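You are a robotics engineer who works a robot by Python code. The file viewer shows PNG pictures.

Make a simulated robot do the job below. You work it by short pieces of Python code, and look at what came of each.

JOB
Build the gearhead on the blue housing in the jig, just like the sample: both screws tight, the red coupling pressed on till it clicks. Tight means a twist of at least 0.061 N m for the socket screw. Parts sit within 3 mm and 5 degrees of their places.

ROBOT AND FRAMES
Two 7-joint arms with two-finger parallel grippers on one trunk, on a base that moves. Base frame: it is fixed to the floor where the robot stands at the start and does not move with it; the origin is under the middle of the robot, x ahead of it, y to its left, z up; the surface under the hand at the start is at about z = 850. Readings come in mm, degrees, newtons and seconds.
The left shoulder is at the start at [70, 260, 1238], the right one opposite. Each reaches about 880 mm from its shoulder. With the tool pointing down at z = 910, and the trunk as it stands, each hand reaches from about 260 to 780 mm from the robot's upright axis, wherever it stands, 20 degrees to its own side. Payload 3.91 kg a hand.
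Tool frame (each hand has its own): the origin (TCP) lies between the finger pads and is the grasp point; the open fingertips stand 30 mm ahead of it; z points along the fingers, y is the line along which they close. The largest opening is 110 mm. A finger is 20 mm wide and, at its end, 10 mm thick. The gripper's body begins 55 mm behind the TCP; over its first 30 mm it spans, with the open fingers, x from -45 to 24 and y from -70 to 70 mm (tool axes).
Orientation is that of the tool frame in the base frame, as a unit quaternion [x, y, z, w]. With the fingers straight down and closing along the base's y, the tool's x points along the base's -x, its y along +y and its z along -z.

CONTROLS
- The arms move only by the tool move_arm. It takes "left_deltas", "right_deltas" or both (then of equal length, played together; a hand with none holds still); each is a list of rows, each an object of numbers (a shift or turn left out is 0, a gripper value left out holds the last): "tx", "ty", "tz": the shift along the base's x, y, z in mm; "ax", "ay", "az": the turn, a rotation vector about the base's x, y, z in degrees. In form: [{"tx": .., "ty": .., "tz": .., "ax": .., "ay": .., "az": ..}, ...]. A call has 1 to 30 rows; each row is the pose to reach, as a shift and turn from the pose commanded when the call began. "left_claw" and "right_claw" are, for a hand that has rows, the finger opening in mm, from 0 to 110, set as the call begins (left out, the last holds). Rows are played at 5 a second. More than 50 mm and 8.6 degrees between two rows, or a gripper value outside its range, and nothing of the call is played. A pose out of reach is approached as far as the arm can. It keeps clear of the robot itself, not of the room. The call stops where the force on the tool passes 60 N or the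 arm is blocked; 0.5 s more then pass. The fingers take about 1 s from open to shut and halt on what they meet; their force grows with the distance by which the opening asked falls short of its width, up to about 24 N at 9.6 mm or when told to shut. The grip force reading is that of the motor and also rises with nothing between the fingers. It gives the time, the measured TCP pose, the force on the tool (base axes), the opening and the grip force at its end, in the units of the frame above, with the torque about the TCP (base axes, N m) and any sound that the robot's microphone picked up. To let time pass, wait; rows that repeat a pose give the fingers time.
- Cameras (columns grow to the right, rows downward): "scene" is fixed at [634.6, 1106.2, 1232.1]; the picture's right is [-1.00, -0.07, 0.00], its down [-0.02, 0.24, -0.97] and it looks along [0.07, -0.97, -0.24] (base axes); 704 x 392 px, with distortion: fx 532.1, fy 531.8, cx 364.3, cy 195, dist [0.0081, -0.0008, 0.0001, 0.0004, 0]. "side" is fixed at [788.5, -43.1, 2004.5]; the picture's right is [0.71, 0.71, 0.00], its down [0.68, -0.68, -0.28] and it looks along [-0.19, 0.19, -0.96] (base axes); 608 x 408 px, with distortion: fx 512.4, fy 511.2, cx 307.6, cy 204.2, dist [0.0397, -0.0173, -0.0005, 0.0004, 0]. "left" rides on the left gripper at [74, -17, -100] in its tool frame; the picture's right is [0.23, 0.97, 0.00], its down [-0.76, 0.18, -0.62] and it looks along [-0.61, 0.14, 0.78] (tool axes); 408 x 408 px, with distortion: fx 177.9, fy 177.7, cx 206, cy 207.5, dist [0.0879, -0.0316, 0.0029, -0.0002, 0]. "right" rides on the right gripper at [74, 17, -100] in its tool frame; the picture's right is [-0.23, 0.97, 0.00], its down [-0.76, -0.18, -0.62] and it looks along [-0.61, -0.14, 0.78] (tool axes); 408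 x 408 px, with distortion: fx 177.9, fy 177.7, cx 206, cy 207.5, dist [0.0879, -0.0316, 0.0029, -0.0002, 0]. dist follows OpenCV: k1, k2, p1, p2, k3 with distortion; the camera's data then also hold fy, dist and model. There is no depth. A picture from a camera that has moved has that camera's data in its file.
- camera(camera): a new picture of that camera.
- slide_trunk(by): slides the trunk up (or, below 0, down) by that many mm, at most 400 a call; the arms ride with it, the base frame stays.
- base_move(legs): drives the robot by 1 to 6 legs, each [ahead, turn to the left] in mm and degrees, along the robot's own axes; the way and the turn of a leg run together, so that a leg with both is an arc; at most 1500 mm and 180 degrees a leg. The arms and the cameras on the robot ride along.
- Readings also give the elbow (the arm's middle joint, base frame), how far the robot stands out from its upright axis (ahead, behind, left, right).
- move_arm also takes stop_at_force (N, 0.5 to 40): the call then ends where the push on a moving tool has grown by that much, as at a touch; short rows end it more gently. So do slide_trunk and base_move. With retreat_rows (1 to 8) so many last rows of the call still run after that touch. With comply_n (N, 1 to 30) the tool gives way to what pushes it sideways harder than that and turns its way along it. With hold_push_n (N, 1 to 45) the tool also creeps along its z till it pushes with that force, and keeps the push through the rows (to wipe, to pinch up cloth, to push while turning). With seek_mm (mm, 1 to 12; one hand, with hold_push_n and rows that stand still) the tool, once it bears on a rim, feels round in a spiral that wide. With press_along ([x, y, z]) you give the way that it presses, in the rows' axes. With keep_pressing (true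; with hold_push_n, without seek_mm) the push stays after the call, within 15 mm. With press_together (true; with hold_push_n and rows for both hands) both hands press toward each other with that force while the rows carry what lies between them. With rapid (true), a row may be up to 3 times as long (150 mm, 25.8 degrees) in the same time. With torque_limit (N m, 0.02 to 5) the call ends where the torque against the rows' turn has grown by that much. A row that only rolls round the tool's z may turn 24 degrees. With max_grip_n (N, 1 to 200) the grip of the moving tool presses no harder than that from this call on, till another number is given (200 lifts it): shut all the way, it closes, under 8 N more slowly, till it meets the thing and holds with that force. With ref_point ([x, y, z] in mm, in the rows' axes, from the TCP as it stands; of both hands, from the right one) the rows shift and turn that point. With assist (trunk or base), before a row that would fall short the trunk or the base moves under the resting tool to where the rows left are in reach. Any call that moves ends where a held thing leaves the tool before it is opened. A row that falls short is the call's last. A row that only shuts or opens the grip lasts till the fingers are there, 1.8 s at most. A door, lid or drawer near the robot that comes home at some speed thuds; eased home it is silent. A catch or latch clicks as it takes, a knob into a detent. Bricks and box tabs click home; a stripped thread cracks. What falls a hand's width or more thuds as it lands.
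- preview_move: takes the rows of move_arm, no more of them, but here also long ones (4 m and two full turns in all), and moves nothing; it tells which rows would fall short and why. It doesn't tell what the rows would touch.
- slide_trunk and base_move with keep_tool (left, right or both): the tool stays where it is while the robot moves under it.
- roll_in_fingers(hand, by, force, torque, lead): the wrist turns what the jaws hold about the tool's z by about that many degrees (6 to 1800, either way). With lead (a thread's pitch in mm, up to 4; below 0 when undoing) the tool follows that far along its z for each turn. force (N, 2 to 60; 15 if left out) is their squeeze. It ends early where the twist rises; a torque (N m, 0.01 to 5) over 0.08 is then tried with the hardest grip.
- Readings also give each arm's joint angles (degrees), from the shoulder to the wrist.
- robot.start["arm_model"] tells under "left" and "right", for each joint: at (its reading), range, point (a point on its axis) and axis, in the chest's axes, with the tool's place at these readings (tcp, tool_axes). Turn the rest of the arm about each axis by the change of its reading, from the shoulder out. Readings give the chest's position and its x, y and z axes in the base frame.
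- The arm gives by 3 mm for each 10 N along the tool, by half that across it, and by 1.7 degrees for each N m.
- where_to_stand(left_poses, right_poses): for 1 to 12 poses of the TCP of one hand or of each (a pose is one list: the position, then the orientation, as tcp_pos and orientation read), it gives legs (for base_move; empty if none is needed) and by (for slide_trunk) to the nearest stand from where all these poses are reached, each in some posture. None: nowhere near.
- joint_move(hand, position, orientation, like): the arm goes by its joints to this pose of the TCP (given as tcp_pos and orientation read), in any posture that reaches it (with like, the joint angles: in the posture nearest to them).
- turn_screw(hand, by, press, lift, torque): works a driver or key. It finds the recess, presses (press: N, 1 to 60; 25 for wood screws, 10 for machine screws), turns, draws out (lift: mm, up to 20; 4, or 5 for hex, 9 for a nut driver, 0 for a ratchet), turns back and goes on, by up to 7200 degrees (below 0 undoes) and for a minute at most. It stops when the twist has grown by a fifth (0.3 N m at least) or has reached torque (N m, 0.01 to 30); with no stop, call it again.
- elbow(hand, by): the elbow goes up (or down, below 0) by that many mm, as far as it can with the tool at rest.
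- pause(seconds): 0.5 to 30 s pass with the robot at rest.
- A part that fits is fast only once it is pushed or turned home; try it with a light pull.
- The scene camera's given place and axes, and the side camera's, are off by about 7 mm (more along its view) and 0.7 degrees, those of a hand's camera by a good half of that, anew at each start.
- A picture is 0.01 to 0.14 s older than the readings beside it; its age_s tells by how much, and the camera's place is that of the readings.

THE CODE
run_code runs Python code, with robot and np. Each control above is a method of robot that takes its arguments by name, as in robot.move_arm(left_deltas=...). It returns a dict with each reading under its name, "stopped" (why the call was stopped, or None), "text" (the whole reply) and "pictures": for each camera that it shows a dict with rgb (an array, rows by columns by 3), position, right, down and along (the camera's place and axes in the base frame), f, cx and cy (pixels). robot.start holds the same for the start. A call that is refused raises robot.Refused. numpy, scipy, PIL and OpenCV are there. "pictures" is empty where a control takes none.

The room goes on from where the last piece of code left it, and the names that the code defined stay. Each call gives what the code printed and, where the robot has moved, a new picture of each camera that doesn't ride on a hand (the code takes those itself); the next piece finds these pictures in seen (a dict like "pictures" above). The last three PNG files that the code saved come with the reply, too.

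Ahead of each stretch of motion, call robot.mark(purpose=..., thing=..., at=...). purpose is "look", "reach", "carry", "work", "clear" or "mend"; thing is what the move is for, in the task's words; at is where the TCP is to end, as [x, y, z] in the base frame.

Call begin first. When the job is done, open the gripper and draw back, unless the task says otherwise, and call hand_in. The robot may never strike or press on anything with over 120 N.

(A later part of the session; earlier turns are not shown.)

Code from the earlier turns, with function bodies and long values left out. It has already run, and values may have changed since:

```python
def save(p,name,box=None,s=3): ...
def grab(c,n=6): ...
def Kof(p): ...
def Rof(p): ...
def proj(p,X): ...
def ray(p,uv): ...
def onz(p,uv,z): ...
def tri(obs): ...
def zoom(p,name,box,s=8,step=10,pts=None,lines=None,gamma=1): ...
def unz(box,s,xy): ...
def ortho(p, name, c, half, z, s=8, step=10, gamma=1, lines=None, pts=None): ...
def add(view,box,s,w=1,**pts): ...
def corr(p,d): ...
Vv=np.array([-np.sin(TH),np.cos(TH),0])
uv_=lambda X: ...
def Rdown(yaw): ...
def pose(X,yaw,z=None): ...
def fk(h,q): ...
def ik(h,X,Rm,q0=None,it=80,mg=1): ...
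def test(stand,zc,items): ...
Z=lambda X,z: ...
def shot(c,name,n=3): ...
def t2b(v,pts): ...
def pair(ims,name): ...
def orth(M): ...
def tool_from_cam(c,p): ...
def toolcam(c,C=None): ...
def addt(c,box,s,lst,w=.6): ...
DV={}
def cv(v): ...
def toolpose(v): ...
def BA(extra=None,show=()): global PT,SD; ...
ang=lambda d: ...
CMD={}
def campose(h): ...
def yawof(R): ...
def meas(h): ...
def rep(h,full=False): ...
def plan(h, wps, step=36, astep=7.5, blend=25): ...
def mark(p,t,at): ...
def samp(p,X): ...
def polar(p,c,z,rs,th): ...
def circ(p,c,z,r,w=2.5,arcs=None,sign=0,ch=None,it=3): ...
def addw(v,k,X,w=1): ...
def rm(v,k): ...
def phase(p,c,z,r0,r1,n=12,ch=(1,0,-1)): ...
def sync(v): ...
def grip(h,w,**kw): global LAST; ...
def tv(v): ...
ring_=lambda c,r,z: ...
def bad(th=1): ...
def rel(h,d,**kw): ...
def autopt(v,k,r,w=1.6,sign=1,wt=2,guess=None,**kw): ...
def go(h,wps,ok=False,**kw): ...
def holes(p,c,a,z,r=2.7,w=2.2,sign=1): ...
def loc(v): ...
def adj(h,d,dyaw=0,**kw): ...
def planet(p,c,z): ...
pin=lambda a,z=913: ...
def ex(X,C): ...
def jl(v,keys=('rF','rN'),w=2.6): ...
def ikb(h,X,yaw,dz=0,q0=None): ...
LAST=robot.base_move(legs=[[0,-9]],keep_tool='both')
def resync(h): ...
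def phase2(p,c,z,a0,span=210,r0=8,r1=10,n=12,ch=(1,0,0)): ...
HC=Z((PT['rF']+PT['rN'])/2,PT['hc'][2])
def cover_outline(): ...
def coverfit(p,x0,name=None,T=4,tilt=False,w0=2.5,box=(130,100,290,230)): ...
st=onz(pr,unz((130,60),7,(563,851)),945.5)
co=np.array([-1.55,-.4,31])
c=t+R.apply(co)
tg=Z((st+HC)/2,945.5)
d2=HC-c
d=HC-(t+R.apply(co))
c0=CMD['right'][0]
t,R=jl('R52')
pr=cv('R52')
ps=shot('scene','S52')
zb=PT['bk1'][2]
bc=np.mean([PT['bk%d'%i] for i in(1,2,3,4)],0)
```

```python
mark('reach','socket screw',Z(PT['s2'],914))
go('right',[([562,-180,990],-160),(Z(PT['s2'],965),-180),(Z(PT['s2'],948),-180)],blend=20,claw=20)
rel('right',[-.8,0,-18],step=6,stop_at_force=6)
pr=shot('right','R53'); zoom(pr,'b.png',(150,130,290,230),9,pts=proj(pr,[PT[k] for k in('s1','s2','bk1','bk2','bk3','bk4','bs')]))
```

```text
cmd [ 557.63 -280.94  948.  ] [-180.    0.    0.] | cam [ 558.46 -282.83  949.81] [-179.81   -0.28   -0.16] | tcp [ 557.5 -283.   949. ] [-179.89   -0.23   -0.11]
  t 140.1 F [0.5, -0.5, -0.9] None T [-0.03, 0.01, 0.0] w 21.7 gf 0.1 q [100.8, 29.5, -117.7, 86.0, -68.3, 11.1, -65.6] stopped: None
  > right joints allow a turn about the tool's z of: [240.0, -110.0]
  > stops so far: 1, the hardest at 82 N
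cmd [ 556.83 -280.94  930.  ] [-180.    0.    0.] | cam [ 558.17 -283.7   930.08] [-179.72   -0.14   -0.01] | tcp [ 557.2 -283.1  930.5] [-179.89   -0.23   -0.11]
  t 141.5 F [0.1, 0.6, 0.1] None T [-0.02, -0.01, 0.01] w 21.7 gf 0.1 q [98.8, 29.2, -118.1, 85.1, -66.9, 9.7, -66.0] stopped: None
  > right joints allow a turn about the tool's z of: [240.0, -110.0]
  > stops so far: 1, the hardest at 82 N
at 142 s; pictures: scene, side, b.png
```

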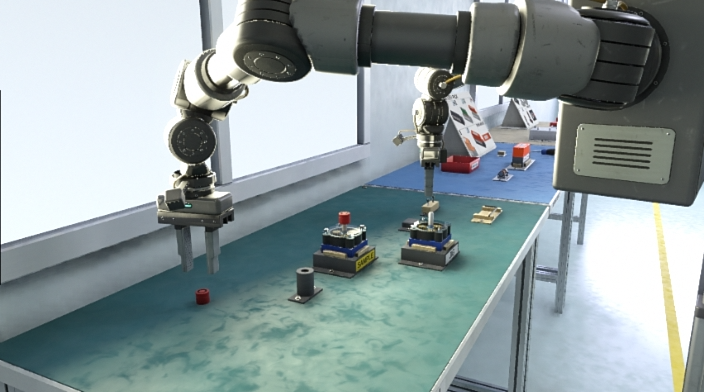

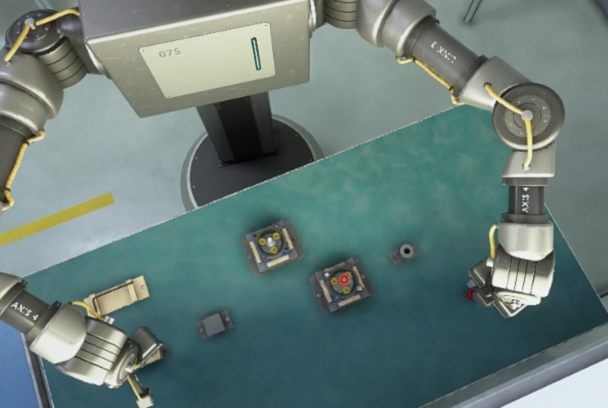

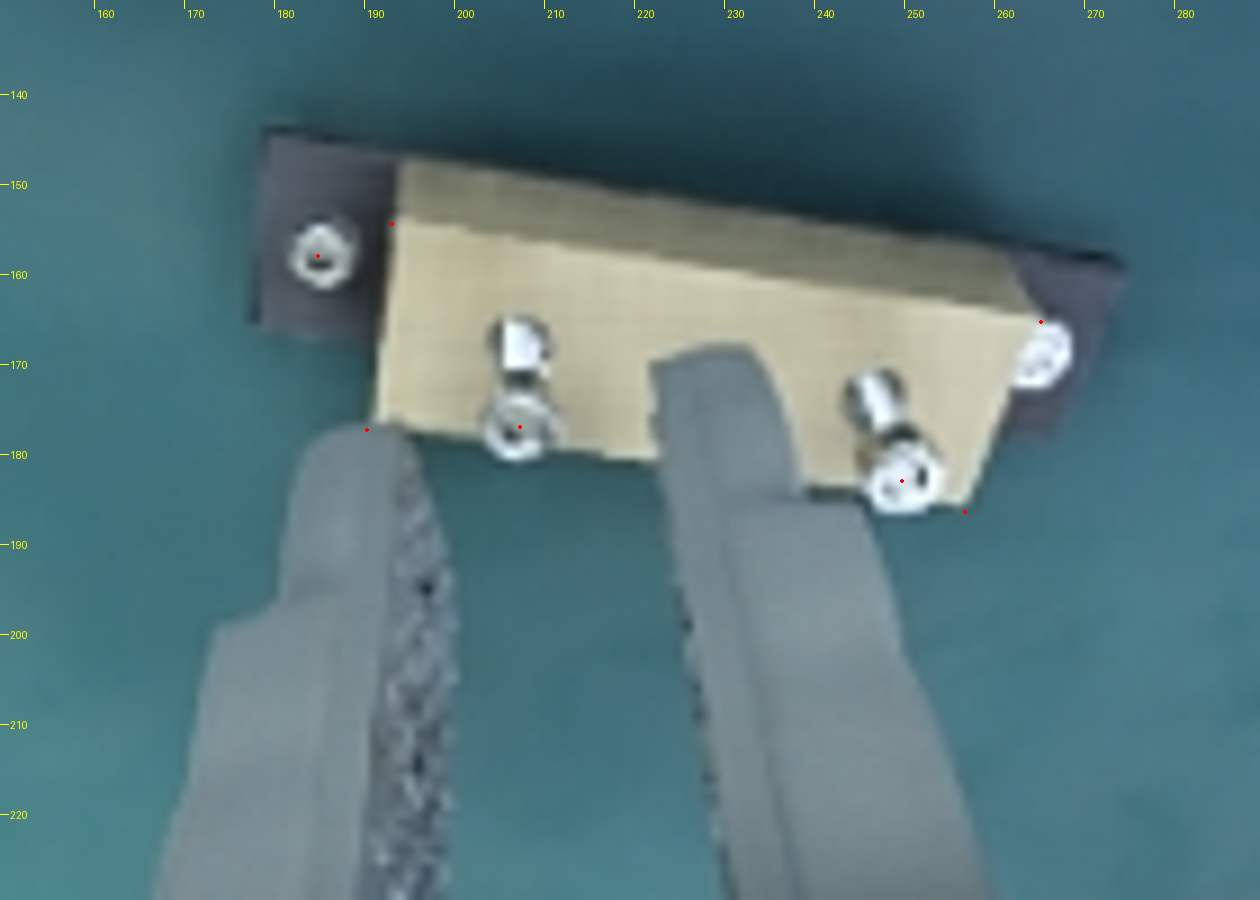

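```python
add('R53',(150,130),9,s2=(519,427),s1=(903,480),bs=(322,254),bk4=(394,217),bk2=(966,508),bk3=(1042,316))
addt('right',(150,130),9,[((10,-10.5,30),(408,417)),((10,10.5,30),(648,361))])
BA(ex,['s1','s2','bk1','rF','rN'])
t,R=toolpose('R53'); d=PT['s2']-(t+R.apply([0,-.3,26.5])); print(d)
adj('right',d,0,step=5,stop_at_force=6)
pr=shot('right','R54'); print(circ(tv('R54'),[0,0],-26.5,4.25,1.8))
p=tv('R54'); zoom(p,'b.png',(185,160,235,205),20,lines=[proj(p,ring_([0,-.3],4.25,-26.5)),proj(p,ring_([0,-.3],3.4,-43.2))])
```

```text
cost 144.85311012272498 559
scene [ 1.12 -2.94  4.42  0.33  0.31  0.09] [1.59 1.86 1.58 0.1  0.08 0.11]
side [-3.38 -1.48 -1.81 -0.05  0.19  0.46] [2.83 3.66 1.37 0.18 0.13 0.07]
left [ 2.79  0.56  6.73 -0.11  0.12 -0.09] [0.37 0.32 0.31 0.12 0.13 0.08]
right [-4.33 -1.17 -2.07  0.    0.14  0.45] [0.36 0.35 0.43 0.11 0.11 0.09]
  R48 [-0.42  0.8  -0.01 -0.03 -0.02  0.  ]
  R49 [-0.34  0.59  0.93 -0.02  0.   -0.01]
  R50 [ 0.58 -0.57  0.18  0.02  0.01  0.01]
  R51 [ 0.85 -1.13 -0.73  0.02  0.04 -0.03]
  R52 [ 0.08  0.06 -0.62 -0.    0.   -0.01]
  R53 [-0.06  0.29 -0.08 -0.01 -0.02  0.01]
s1 [ 542.33 -317.72  887.44] [0.53 0.65 0.74] R1:0.3 right0:0.2 scene0:0.5 R6:0.2 R32:0.1 R34:0.3 R39:0.5 R53:0.2
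s2 [ 557.6  -280.87  887.45] [0.48 0.56 0.74] right0:0.1 scene0:0.7 R6:0.4 R32:0.1 R34:0.2 R39:0.4 R53:0.3
bk1 [ 552.16 -262.37  870.33] [0.48 0.53 0.79] R6:0.1 side0:0.6 right0:0.6 R32:0.3 R34:0.1 R39:0.7
rF [603.57  74.34 915.14] [0.25 0.29 0.45] L20:0.1 L23:0.2 S23:0.1 L24:0.0 L25:0.0 L29:0.0 L30:0.0 R35:0.1 R36:0.0 R37:0.0 R38:0.0 R42:0.0 R43:0.0 R44:0.0 R48:0.1 R49:0.0 R50:0.0 R51:0.0 R52:0.0
rN [535.54  46.24 915.22] [0.26 0.3  0.43] L20:0.2 L23:0.2 S23:0.2 L24:0.0 L25:0.0 L29:0.1 L30:0.0 R38:0.0 R44:0.0 R48:0.1 R49:0.0 R50:0.0 R51:0.0 R52:0.0
[ -0.33   2.38 -16.4 ]
cmd [ 556.51 -278.57  913.6 ] [-180.    0.    0.] | cam [ 557.72 -278.95  913.87] [-179.76   -0.12   -0.06] | tcp [ 556.5 -279.5  915.2] [-179.89   -0.11   -0.11]
  t 142.9 F [-0.8, 1.5, -1.0] None T [0.01, 0.02, 0.01] w 21.7 gf 0.0 q [97.0, 29.0, -118.2, 85.0, -65.8, 8.3, -65.7] stopped: None
  > right joints allow a turn about the tool's z of: [240.0, -110.0]
  > stops so far: 1, the hardest at 82 N
(array([ -0.48,   1.12, -26.5 ]), np.float64(3.7474737403614164), np.float64(0.17895664680530787))
at 143 s; pictures: scene, side, b.png
```

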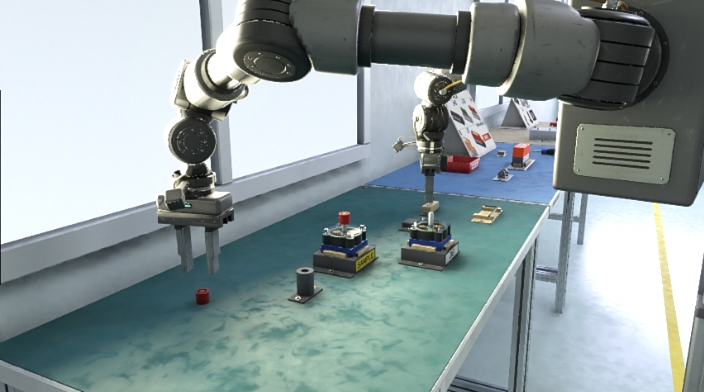

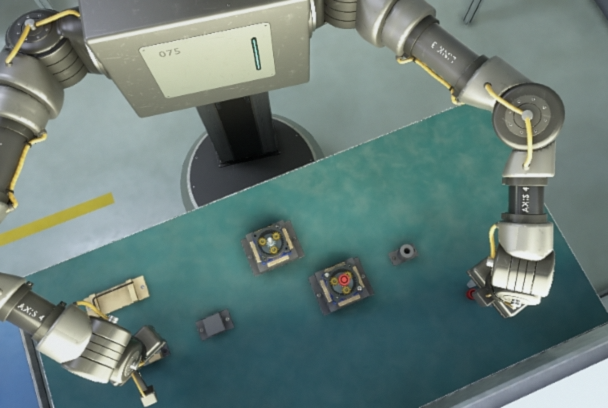

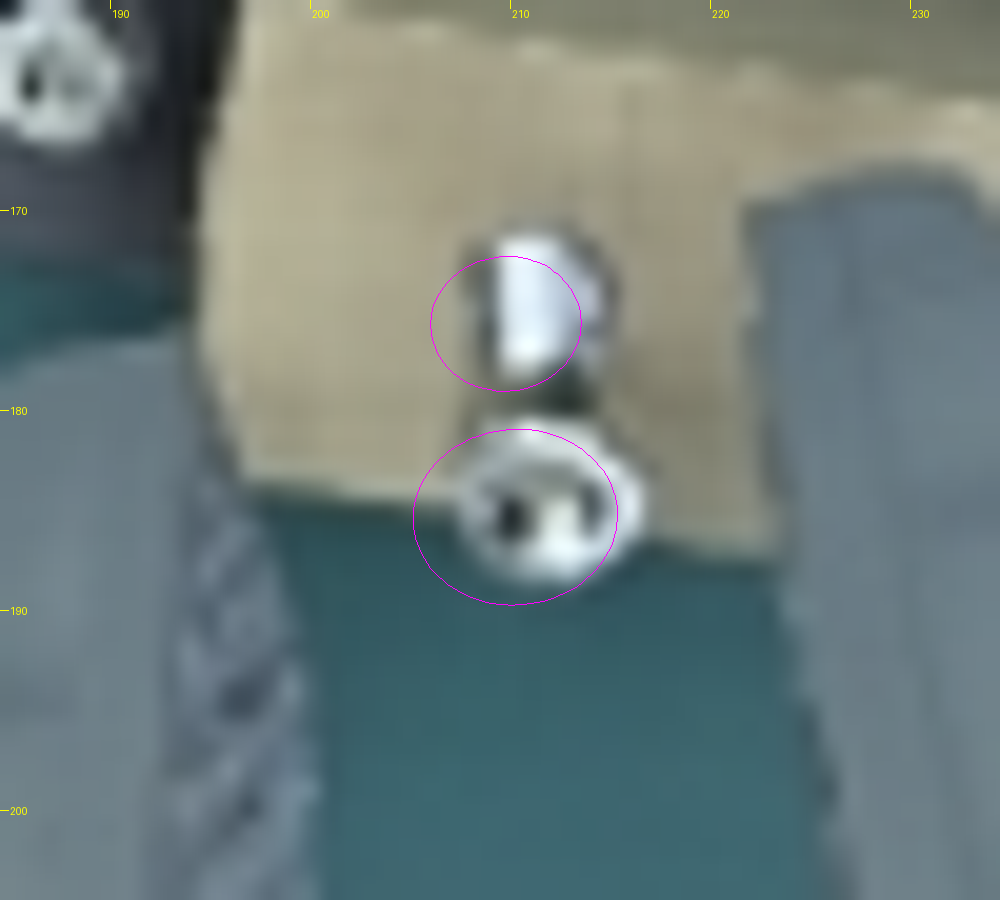

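```python
rel('right',[0.3,-1.0,0],claw=0,hold=4); assert 5<LAST['right_grip_width']<10
pr=shot('right','R55'); p=tv('R55'); im1=zoom(p,None,(190,150,230,200),14,lines=[proj(p,ring_([0,-.3],4.25,-26.5))])
mark('carry','socket screw',Z(PT['rF'],958))
go('right',[(Z(CMD['right'][0],990),None),([612,-40,1020],-180),(Z(PT['rF']+[-1,0,0],1018),-180),(Z(PT['rF']+[-1,0,0],1003),-180)],blend=18,step=32)
rel('right',[0,0,-12],step=5,stop_at_force=4)
pr=shot('right','R56'); p=tv('R56'); im2=zoom(p,None,(190,150,230,200),14,lines=[proj(p,ring_([0,-.3],4.25,-26.5)),proj(p,ring_([0,-.3],2.5,-61.5))])
pair([im1,im2],'b.png')
zoom(pr,'a.png',(130,110,290,240),8,gamma=.8,pts=proj(pr,[PT[k] for k in('d1t','d2t','jp1','jp2','jb1','jb2','jb3','js','rF','rN')]))
ps=shot('scene','S56'); t,R=toolpose('R56'); zoom(ps,'c.png',(395,195,440,240),20,lines=[proj(ps,ring_(PT['rF'],2.5,z)) for z in(919.2,t[2]-61.5)])
```

```text
cmd [ 556.81 -279.57  913.6 ] [-180.    0.    0.] | cam [ 558.09 -281.65  915.64] [-179.77   -0.08   -0.11] | tcp [ 557.4 -279.9  913.4] [-179.89   -0.11   -0.11]
  t 143.9 F [0.4, 0.6, 0.5] [0.11, 0.2, 0.38] T [0.0, 0.0, -0.01] w 7.4 gf 20.5 q [97.0, 28.9, -118.3, 84.5, -65.8, 8.5, -66.0] stopped: None
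  > right joints allow a turn about the tool's z of: [240.0, -110.0]
  > stops so far: 1, the hardest at 82 N
cmd [ 602.57   74.34 1003.  ] [-180.    0.    0.] | cam [ 603.05   73.86 1003.31] [-179.64   -0.14   -0.1 ] | tcp [ 603.5   74.  1001.8] [-179.89   -0.23   -0.11]
  t 147.6 F [0.2, -0.6, 1.0] None T [-0.01, 0.03, -0.01] w 7.4 gf 19.9 q [107.5, -8.4, -107.1, 98.6, -68.0, 14.3, -14.8] stopped: None
  > right joints allow a turn about the tool's z of: [190.0, -170.0]
  > stops so far: 1, the hardest at 82 N
cmd [602.57  74.34 991.  ] [-180.    0.    0.] | cam [604.03  73.87 991.24] [-179.86   -0.07   -0.18] | tcp [605.1  73.3 991.8] [-179.89   -0.23   -0.11]
  t 148.7 F [0.1, -0.2, -0.3] None T [-0.01, 0.04, -0.05] w 7.4 gf 20.4 q [106.2, -8.5, -108.0, 98.1, -67.5, 13.2, -15.3] stopped: None
  > right joints allow a turn about the tool's z of: [190.0, -170.0]
  > stops so far: 1, the hardest at 82 N
at 149 s; pictures: scene, side, b.png, a.png, c.png
```

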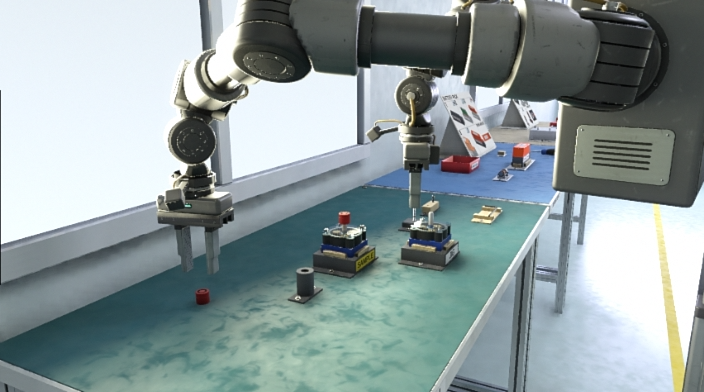

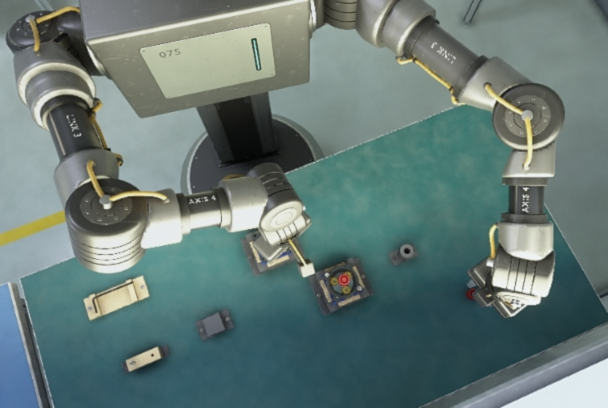

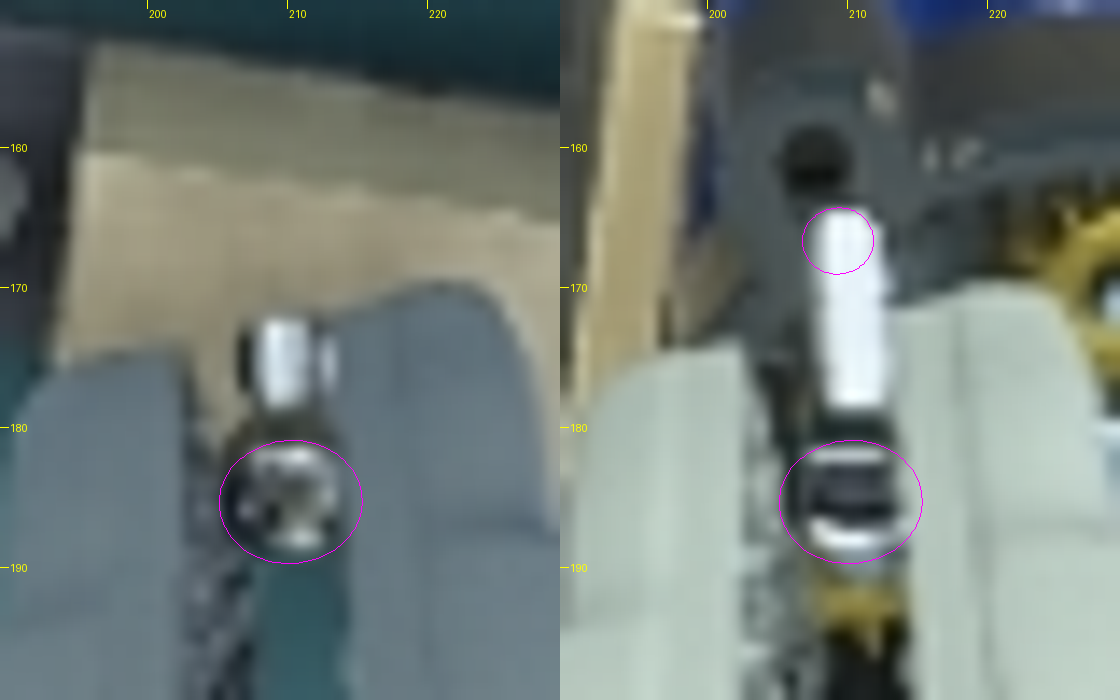

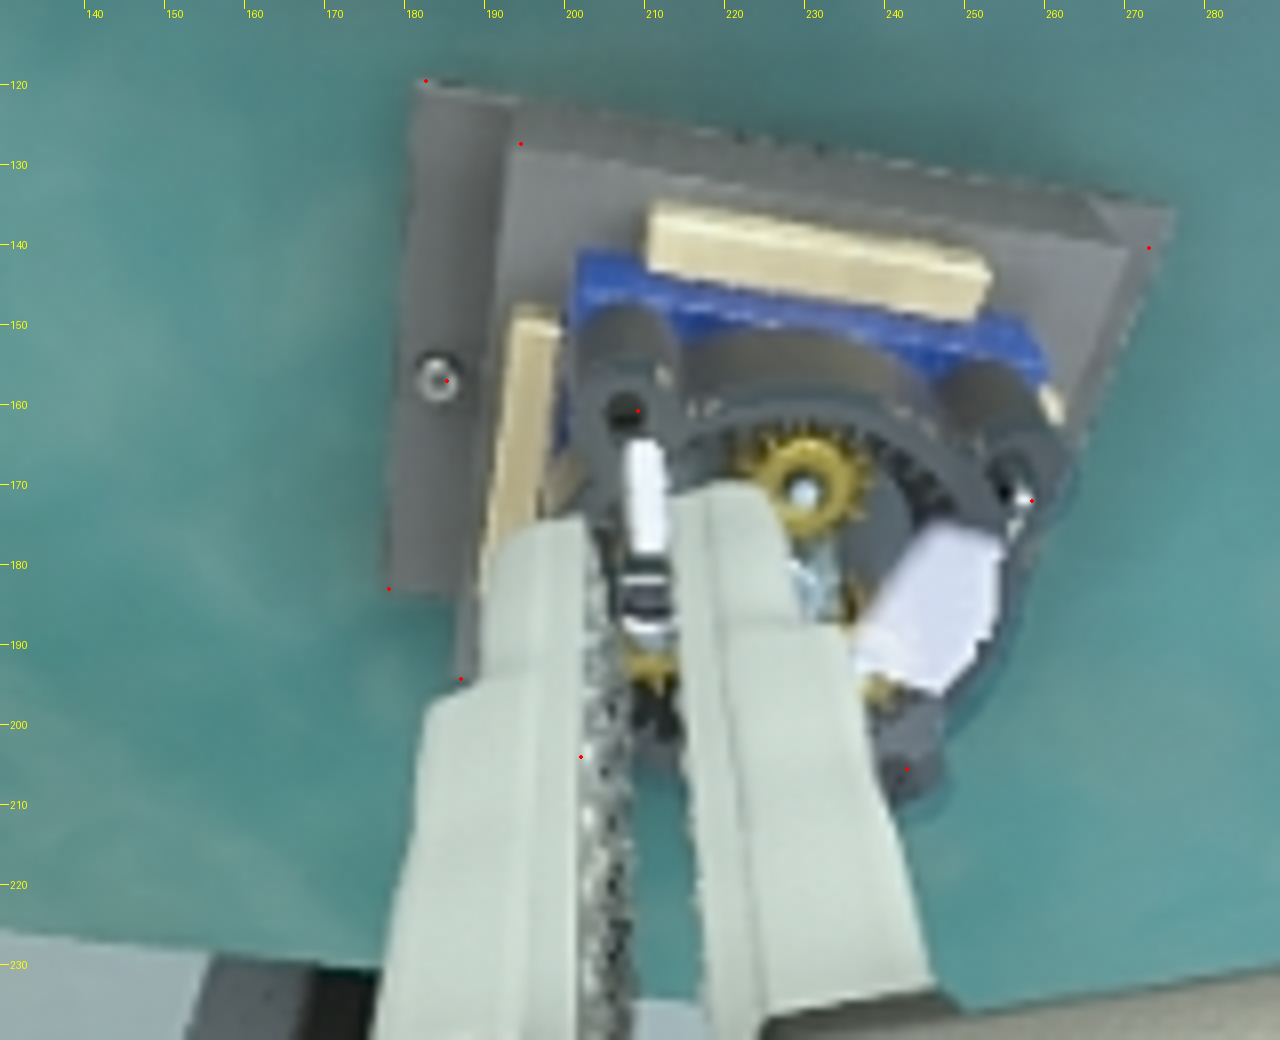

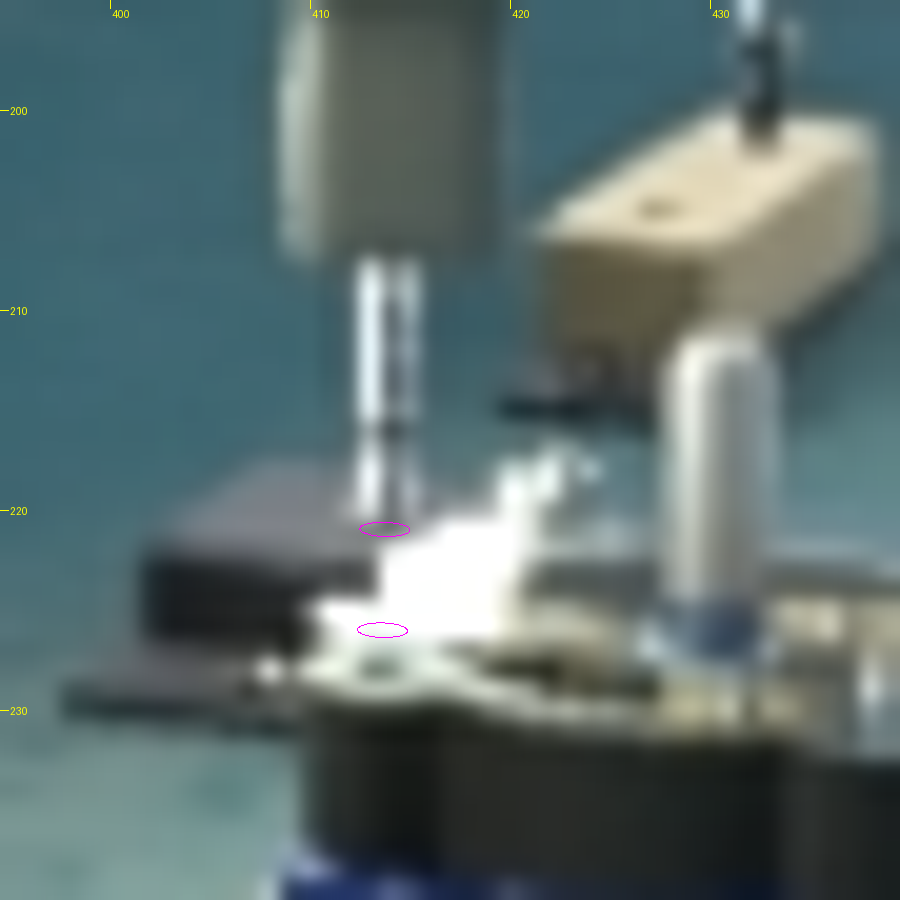

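```python
add('R56',(130,110),8,jp2=(414,83),jb2=(508,144),js=(437,379),jp1=(384,589),jb3=(1130,247))
t,R=jl('R56',('rF',)); so=np.array([0,.1,61.5]); tg=Z(PT['rF']+[-.15,-.15,0],919.2)
d=tg-(t+R.apply(so)); print(d)
adj('right',Z(d,d[2]+2.5),0,step=2.5)
pr=shot('right','R57'); t,R=jl('R57',('rF',)); pr=cv('R57'); d=tg-(t+R.apply(so)); print(d)
zoom(pr,'a.png',(170,110,290,200),9,gamma=.7,pts=proj(pr,[PT[k] for k in('d1t','d2t','jp1','jp2','jb1','jb2','jb3','js','rF','rN')]))
ps=shot('scene','S57'); zoom(ps,'c.png',(395,195,440,240),20,lines=[proj(ps,ring_(PT['rF'],2.5,z)) for z in(919.2,t[2]-51.5)])
```

```text
R56 rF [603.68  75.9  915.14] r 2.78 e 0.09
loc R56 [604.26  72.29 992.22] [-179.91   -0.15   -0.08] cost 5.7
[ -0.68   1.91 -11.52]
cmd [601.89  76.26 981.98] [-180.    0.    0.] | cam [603.64  76.06 982.43] [-179.9    -0.07   -0.14] | tcp [603.3  76.1 983.4] [-179.89   -0.11   -0.11]
  t 150.0 F [0.2, 0.2, -0.2] None T [0.01, 0.03, -0.02] w 7.4 gf 19.2 q [105.3, -8.9, -108.6, 97.7, -67.2, 12.3, -15.3] stopped: None
  > right joints allow a turn about the tool's z of: [190.0, -170.0]
  > stops so far: 1, the hardest at 82 N
R57 rF [621.35  73.69 915.14] r 17.13 e 0.79
loc R57 [589.53  76.12 992.36] [-179.87   -0.17   -0.1 ] cost 27.3
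[ 14.07  -1.94 -11.66]
at 150 s; pictures: scene, side, a.png, c.png
```

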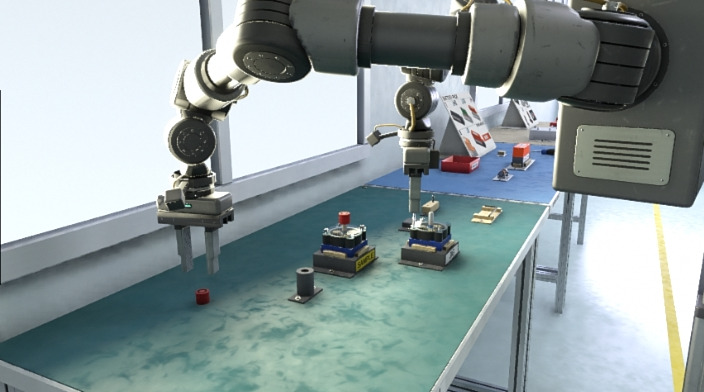

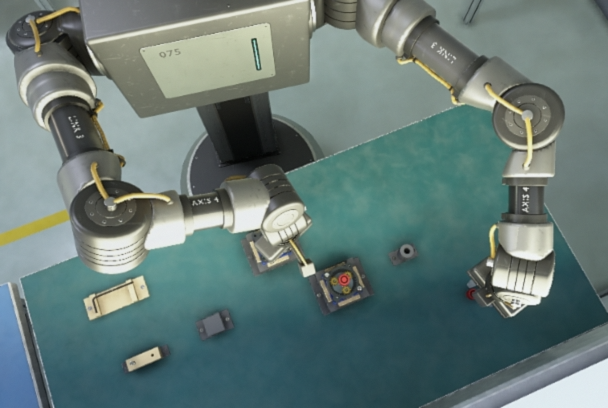

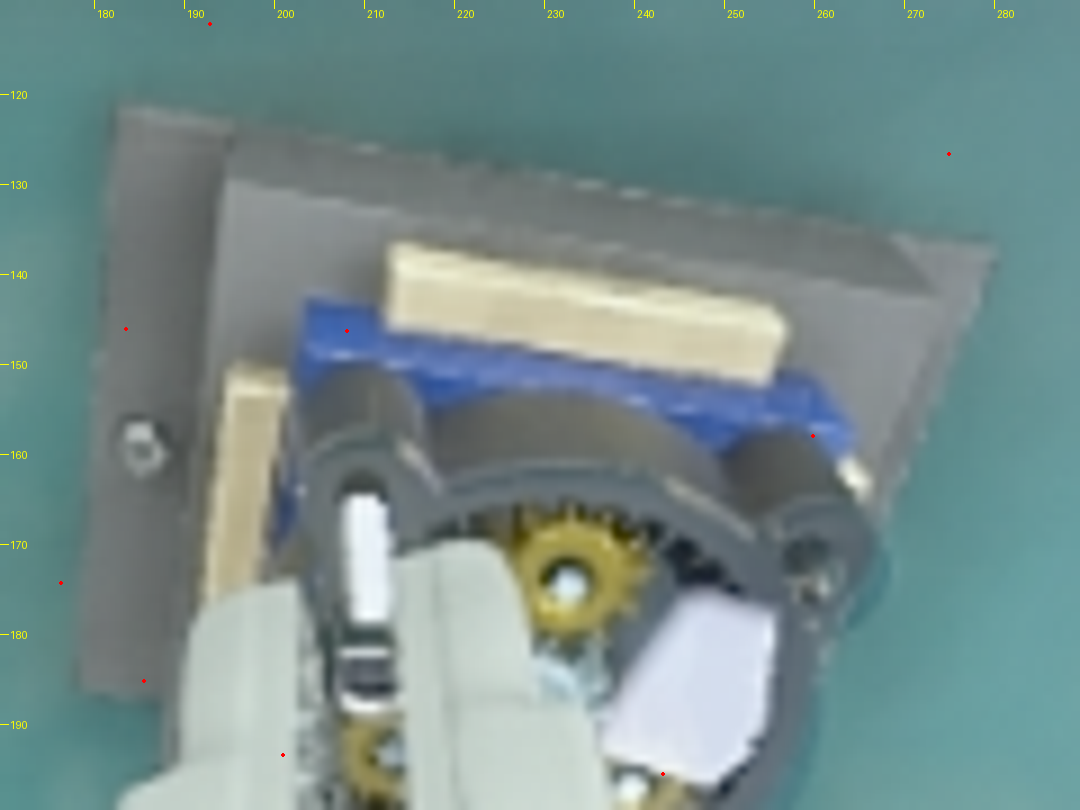

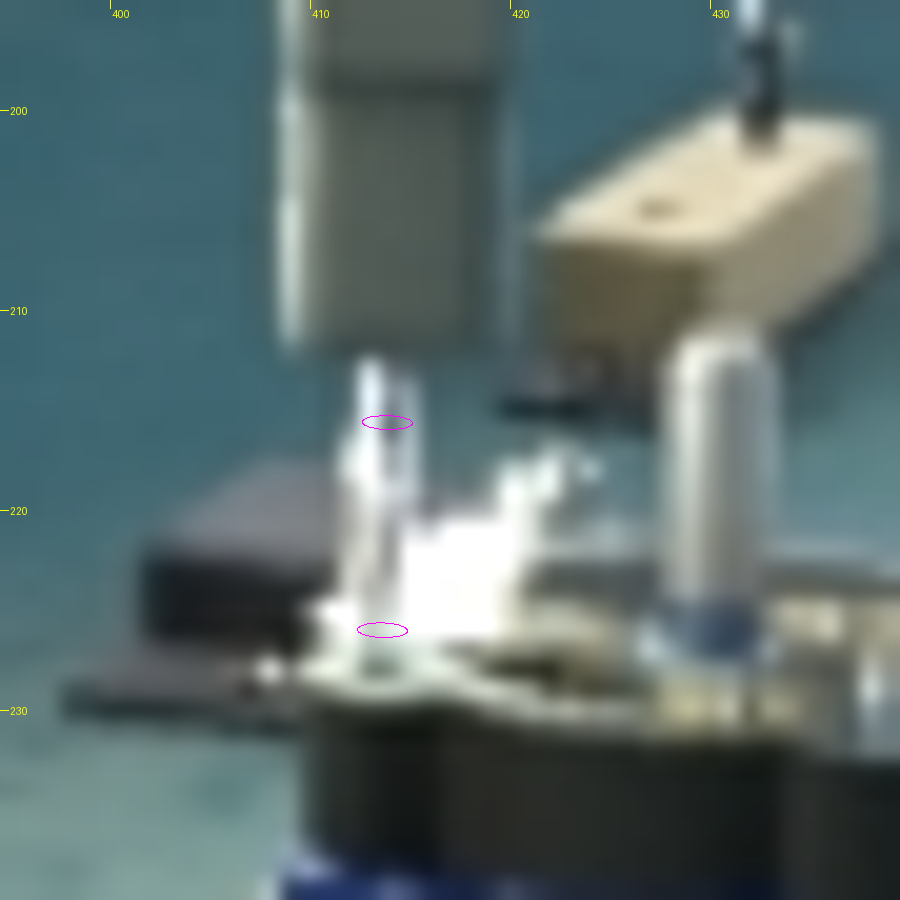

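```python
rm('R57','rF'); DV.pop('R57')
add('R57',(170,110),9,jp2=(117,103),jb2=(227,177),js=(141,448),jp1=(78,688),jb3=(941,297))
t,R=loc('R57'); d=tg-(t+R.apply(so)); print(d); assert np.linalg.norm(d[:2])<1.3
c0=CMD['right'][0]
go('right',[(c0+Z(d,-1),None),(c0+Z(d,-31),None)],step=2,blend=0,stop_at_force=3,ok=True)
pr=shot('right','R58'); t,R=toolpose('R58'); print(t+R.apply(so))
zoom(pr,'a.png',(170,110,290,200),9,gamma=.7,pts=proj(pr,[PT[k] for k in('d1t','d2t','jp1','jp2','jb1','jb2','jb3','js','rF','rN')]))
ps=shot('scene','S58'); zoom(ps,'c.png',(395,195,440,240),20)
```

```text
loc R57 [604.26  74.28 984.83] [-179.9    -0.06   -0.08] cost 7.9
[-0.78 -0.07 -4.13]
cmd [601.97  76.29 955.9 ] [-179.73   -0.06   -0.1 ] | cam [602.91  76.48 956.71] [-179.73   -0.06   -0.1 ] | tcp [601.5  76.2 955.5] [-179.89   -0.11   -0.11]
  t 153.7 F [0.2, -0.7, 0.6] None T [-0.04, 0.02, -0.02] w 7.2 gf 18.5 q [102.3, -9.5, -110.5, 97.0, -66.1, 9.4, -15.7] stopped: stopped in row 16 (right hand): the force on the tool changed by as much as was asked; the commanded pose now lies on the row's line, as far along as the tool got
  > right joints allow a turn about the tool's z of: [190.0, -170.0]
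  > stops so far: 1, the hardest at 82 N
  > stopped in row 16 (right hand): the force on the tool changed by as much as was asked; the commanded pose now lies on the row's line, as far along as the tool got
[602.85  76.48 895.21]
at 154 s; pictures: scene, side, a.png, c.png
```

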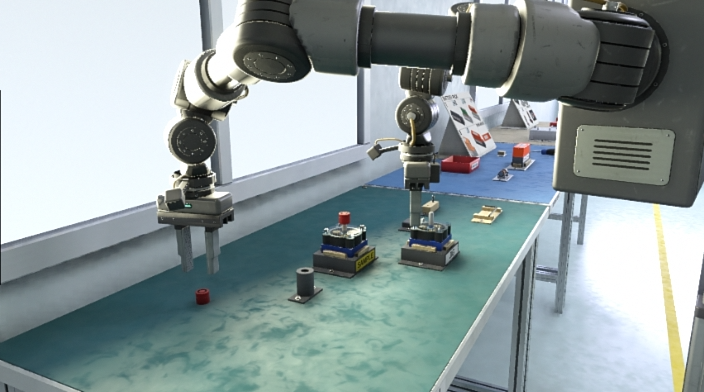

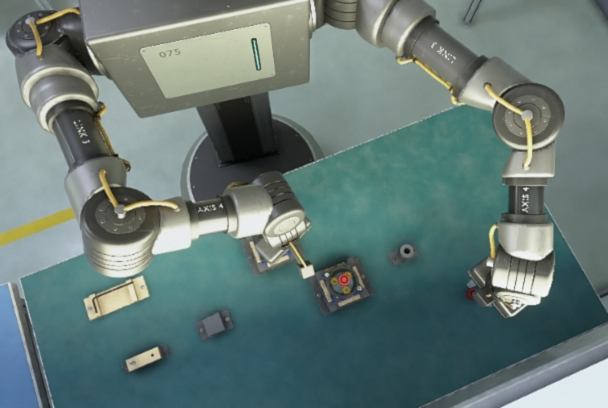

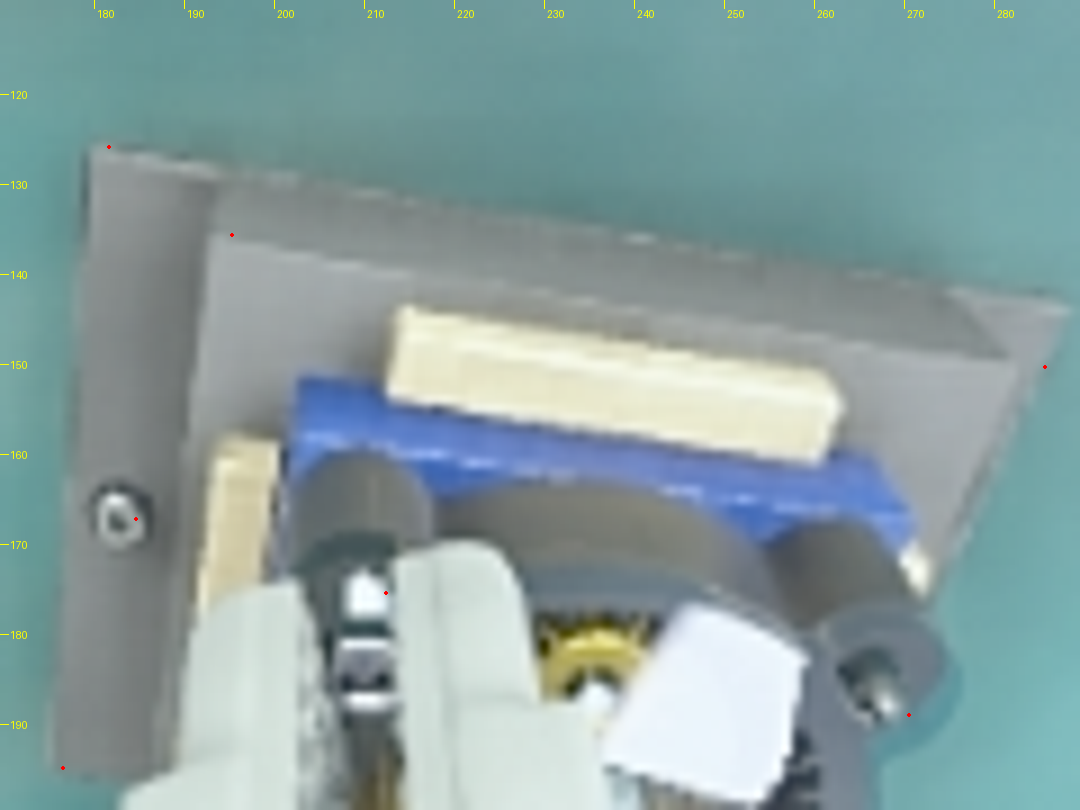

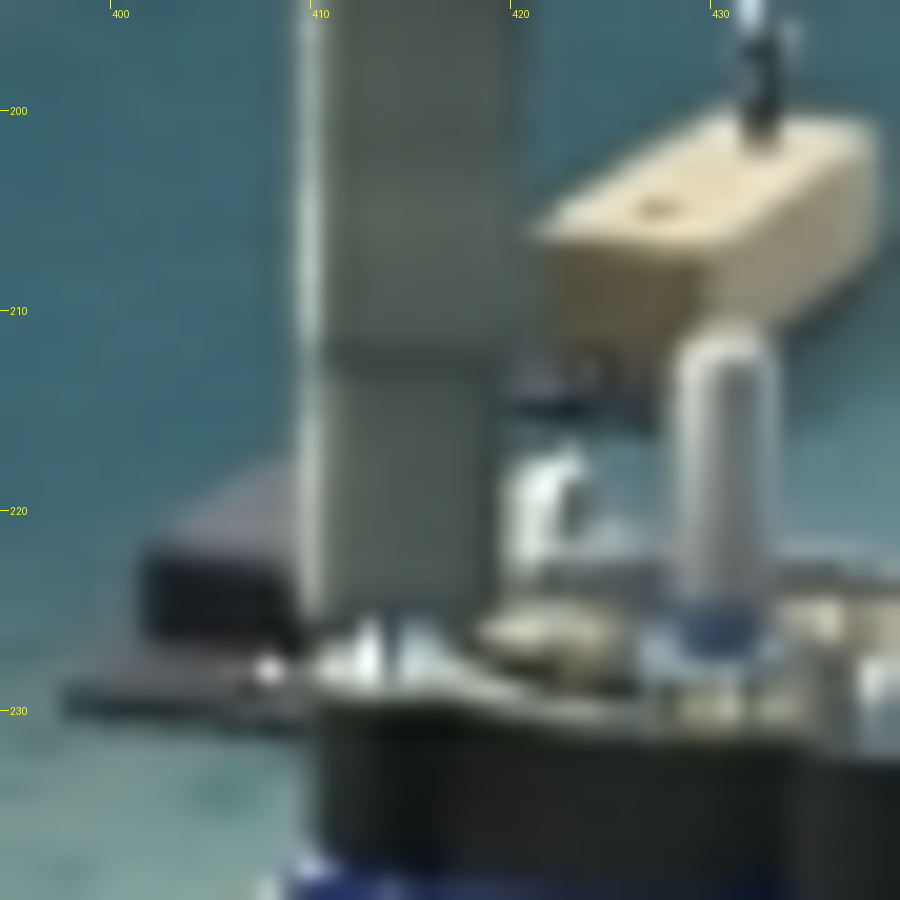

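```python
add('R58',(170,110),9,jp2=(91,146),jb2=(209,232),js=(121,517),jp1=(46,768),jb3=(1019,361))
BA(ex,['rF','rN','jb3'])
t,R=toolpose('R58'); print(t,PT['rF']-(t+R.apply([0,-.3,28])))
p=tv('R58'); zoom(p,'b.png',(190,160,230,200),16,lines=[proj(p,ring_([0,-.3],4.25,-26.5))])
```

```text
cost 157.68467287722575 591
scene [ 1.11 -2.88  4.27  0.33  0.3   0.09] [1.59 1.85 1.58 0.1  0.08 0.11]
side [-2.99 -1.71 -1.85 -0.05  0.18  0.46] [2.8  3.67 1.36 0.18 0.13 0.07]
left [ 2.69  0.61  6.7  -0.09  0.15 -0.09] [0.36 0.31 0.31 0.12 0.13 0.08]
right [-4.41 -1.09 -2.24  0.02  0.17  0.48] [0.35 0.33 0.42 0.11 0.11 0.09]
  R51 [ 0.77 -1.26 -0.7   0.02  0.04 -0.04]
  R52 [-0.02 -0.05 -0.59 -0.    0.   -0.02]
  R53 [-0.16  0.27 -0.07 -0.01 -0.02  0.01]
  R56 [ 1.2  -0.08 -0.48 -0.04  0.02  0.07]
  R57 [ 1.19  0.49 -1.82  0.02  0.04  0.02]
  R58 [1.83 0.31 0.24 0.01 0.03 0.06]
rF [603.62  74.54 915.23] [0.24 0.28 0.44] L20:0.1 L23:0.2 S23:0.1 L24:0.0 L25:0.1 L29:0.0 L30:0.0 R35:0.1 R36:0.0 R37:0.0 R38:0.0 R42:0.0 R43:0.0 R44:0.0 R48:0.1 R49:0.0 R50:0.0 R51:0.0 R52:0.0 R56:0.1
rN [535.61  46.43 915.27] [0.26 0.29 0.42] L20:0.2 L23:0.2 S23:0.3 L24:0.0 L25:0.0 L29:0.1 L30:0.1 R38:0.0 R44:0.0 R48:0.1 R49:0.0 R50:0.0 R51:0.1 R52:0.0
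jb3 [593.99   0.12 877.46] [0.39 0.52 0.92] R35:0.8 L20:0.7 L10:0.1 R56:0.2 R57:0.5 R58:0.2
[602.13  74.7  956.69] [  1.52  -0.47 -13.47]
at 154 s; pictures: b.png
```

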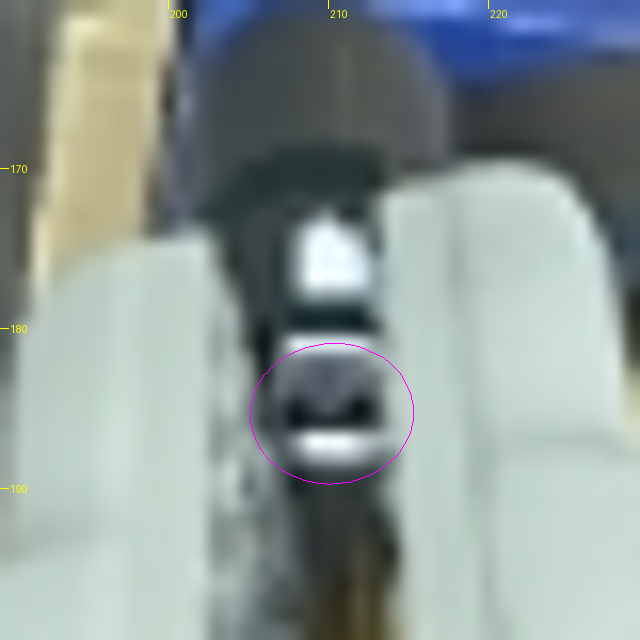

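```python
mark('work','socket screw',Z(PT['rF'],951))
rel('right',[.9,-.3,-.5],max_grip_n=200)
LAST=robot.roll_in_fingers(hand='right',by=1080,force=15,lead=0.8); resync('right'); rep('right')
pr=shot('right','R59')
zoom(pr,'a.png',(150,110,290,230),8,gamma=.7,pts=proj(pr,[PT[k] for k in('d1t','d2t','jp1','jp2','jb1','jb2','jb3','js','rN')]))
ps=shot('scene','S59'); zoom(ps,'c.png',(395,195,455,255),15)
```

```text
cmd [602.87  75.99 955.4 ] [-179.73   -0.06   -0.1 ] | cam [602.95  76.55 956.72] [-179.71   -0.15   -0.1 ] | tcp [601.5  76.2 955.5] [-179.89   -0.23   -0.11]
  t 154.2 F [-3.1, -0.4, 0.5] None T [0.01, 0.06, 0.01] w 7.2 gf 18.9 q [102.3, -9.5, -110.6, 96.9, -66.1, 9.5, -15.8] stopped: None
  > right joints allow a turn about the tool's z of: [190.0, -170.0]
  > stops so far: 1, the hardest at 82 N
cmd [603.06  74.41 953.68] [178.89   0.64   0.46] | cam [604.32  74.32 954.17] [178.9    0.62   0.47] | tcp [601.8  74.5 953.2] [178.86   0.69   0.45]
  t 196.2 F [0.4, -0.9, -0.3] [-0.71, -0.26, -0.04] T [0.0, -0.04, 0.0] w 14.0 gf 0.0 q [102.1, -9.7, -110.9, 97.2, -66.0, 8.2, -14.1] stopped: None
  > stops so far: 1, the hardest at 82 N
  > fingers rolled: 1080.0
  > strokes: 8
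at 196 s; pictures: scene, side, a.png, c.png
```

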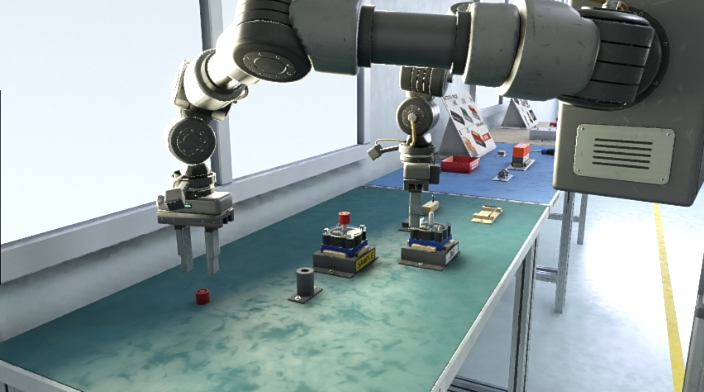

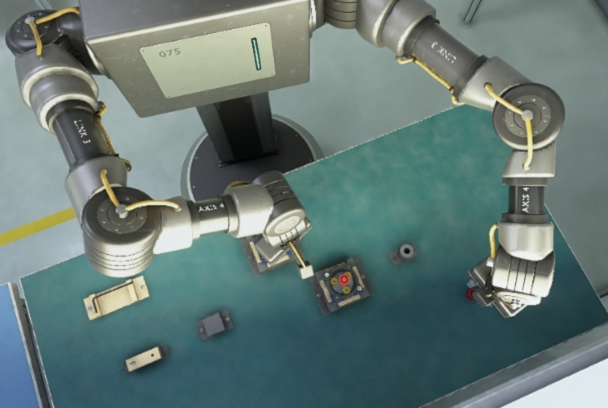

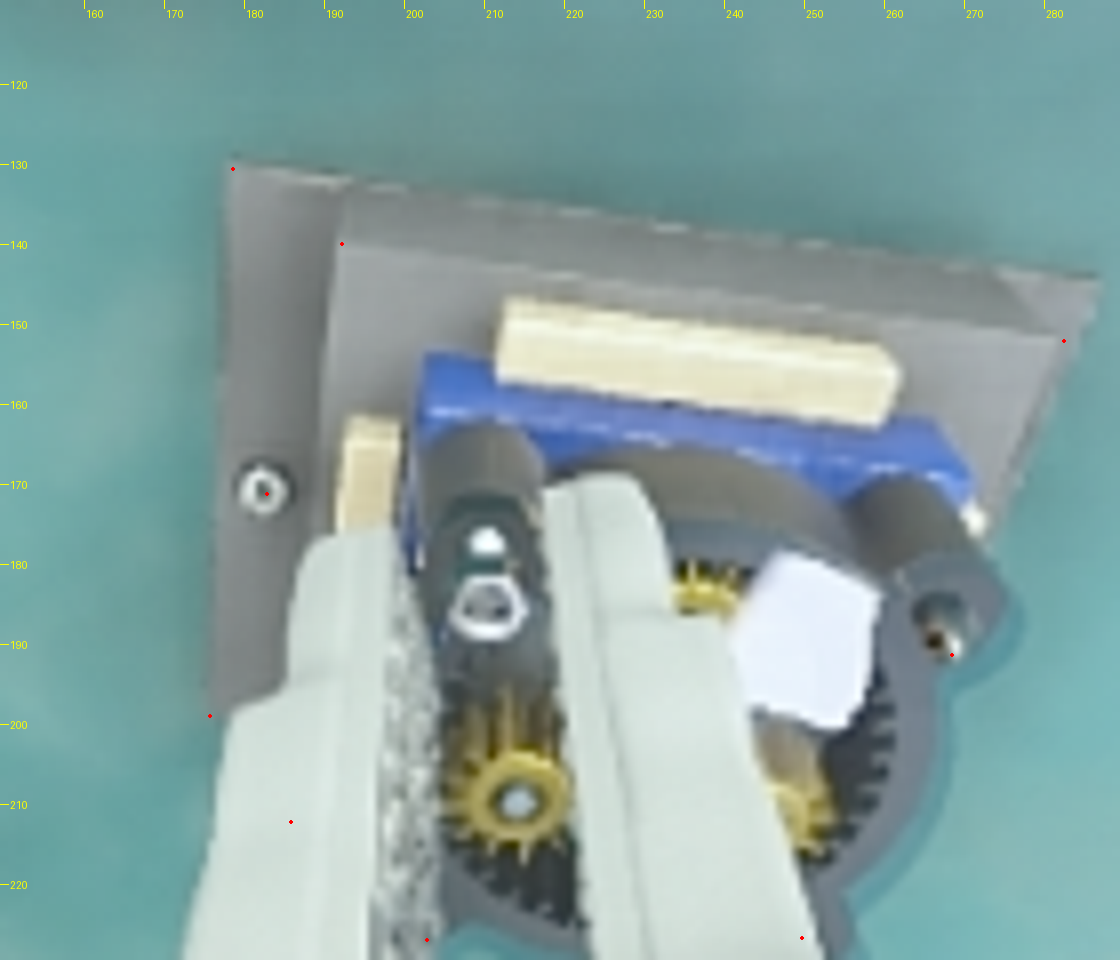

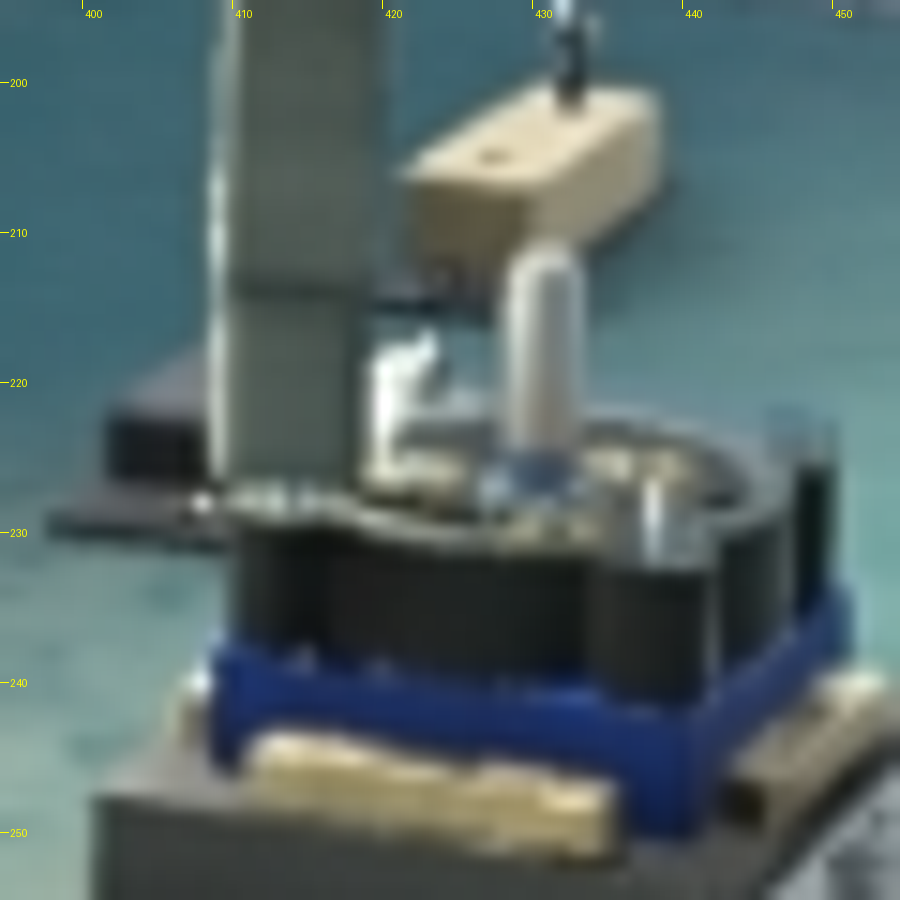

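```python
add('R59',(150,110),8,jp2=(225,162),jb2=(338,239),js=(263,489),jp1=(207,714),jb3=(1062,338))
t,R=loc('R59'); pr=cv('R59')
x=coverfit(pr,np.r_[Z(HC+[.7,0,0],919.2),-22.5],w0=1.5)
def headz(v,px,xy):
    p=cv(v); d=ray(p,px)[0]; s=np.dot(np.array(xy[:2])-p['position'][:2],d[:2])/np.dot(d[:2],d[:2]); return p['position']+s*d
def lug(x,k): a=np.radians(x[3]+45+180*k); return np.array([x[0]+36.8*np.cos(a),x[1]+36.8*np.sin(a),x[2]])
print(lug(x,0),headz('R59',unz((150,110),8,(487,607)),lug(x,0)))
print(circ(pr,lug(x,0),895.7,7.8,1.5,arcs=[(-60,70)]))
x58=coverfit(cv('R58'),np.r_[Z(HC,919.2),-22.5],w0=1.5); print(headz('R58',unz((190,160),16,(328,394)),lug(x58,0)))
print(circ(cv('R58'),lug(x58,0),895.7,7.8,1.5,arcs=[(-60,70)]))
zoom(pr,'b.png',(190,155,230,200),20,gamma=.8,lines=[proj(pr,ring_(lug(x,0),r_,z)) for r_,z in((7.8,895.7),(7.8,919.2),(4.25,927.6))])
```

```text
loc R59 [603.54  73.98 953.82] [178.94   0.58   0.47] cost 2.1
cover [567.12  60.89 914.9  -21.96  -0.     0.  ] med 0.26 146
[600.98  75.29 914.9 ] [600.83  74.5  922.19]
(array([601.74,  74.7 , 895.7 ]), np.float64(9.157254981882609), np.float64(0.28838970379143625))
cover [569.43  60.8  921.54 -22.26   0.    -0.  ] med 0.19 180
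[603.36  74.95 930.14]
(array([600.69,  75.94, 895.7 ]), np.float64(9.499961323037581), np.float64(0.1846056034691621))
at 196 s; pictures: b.png
```

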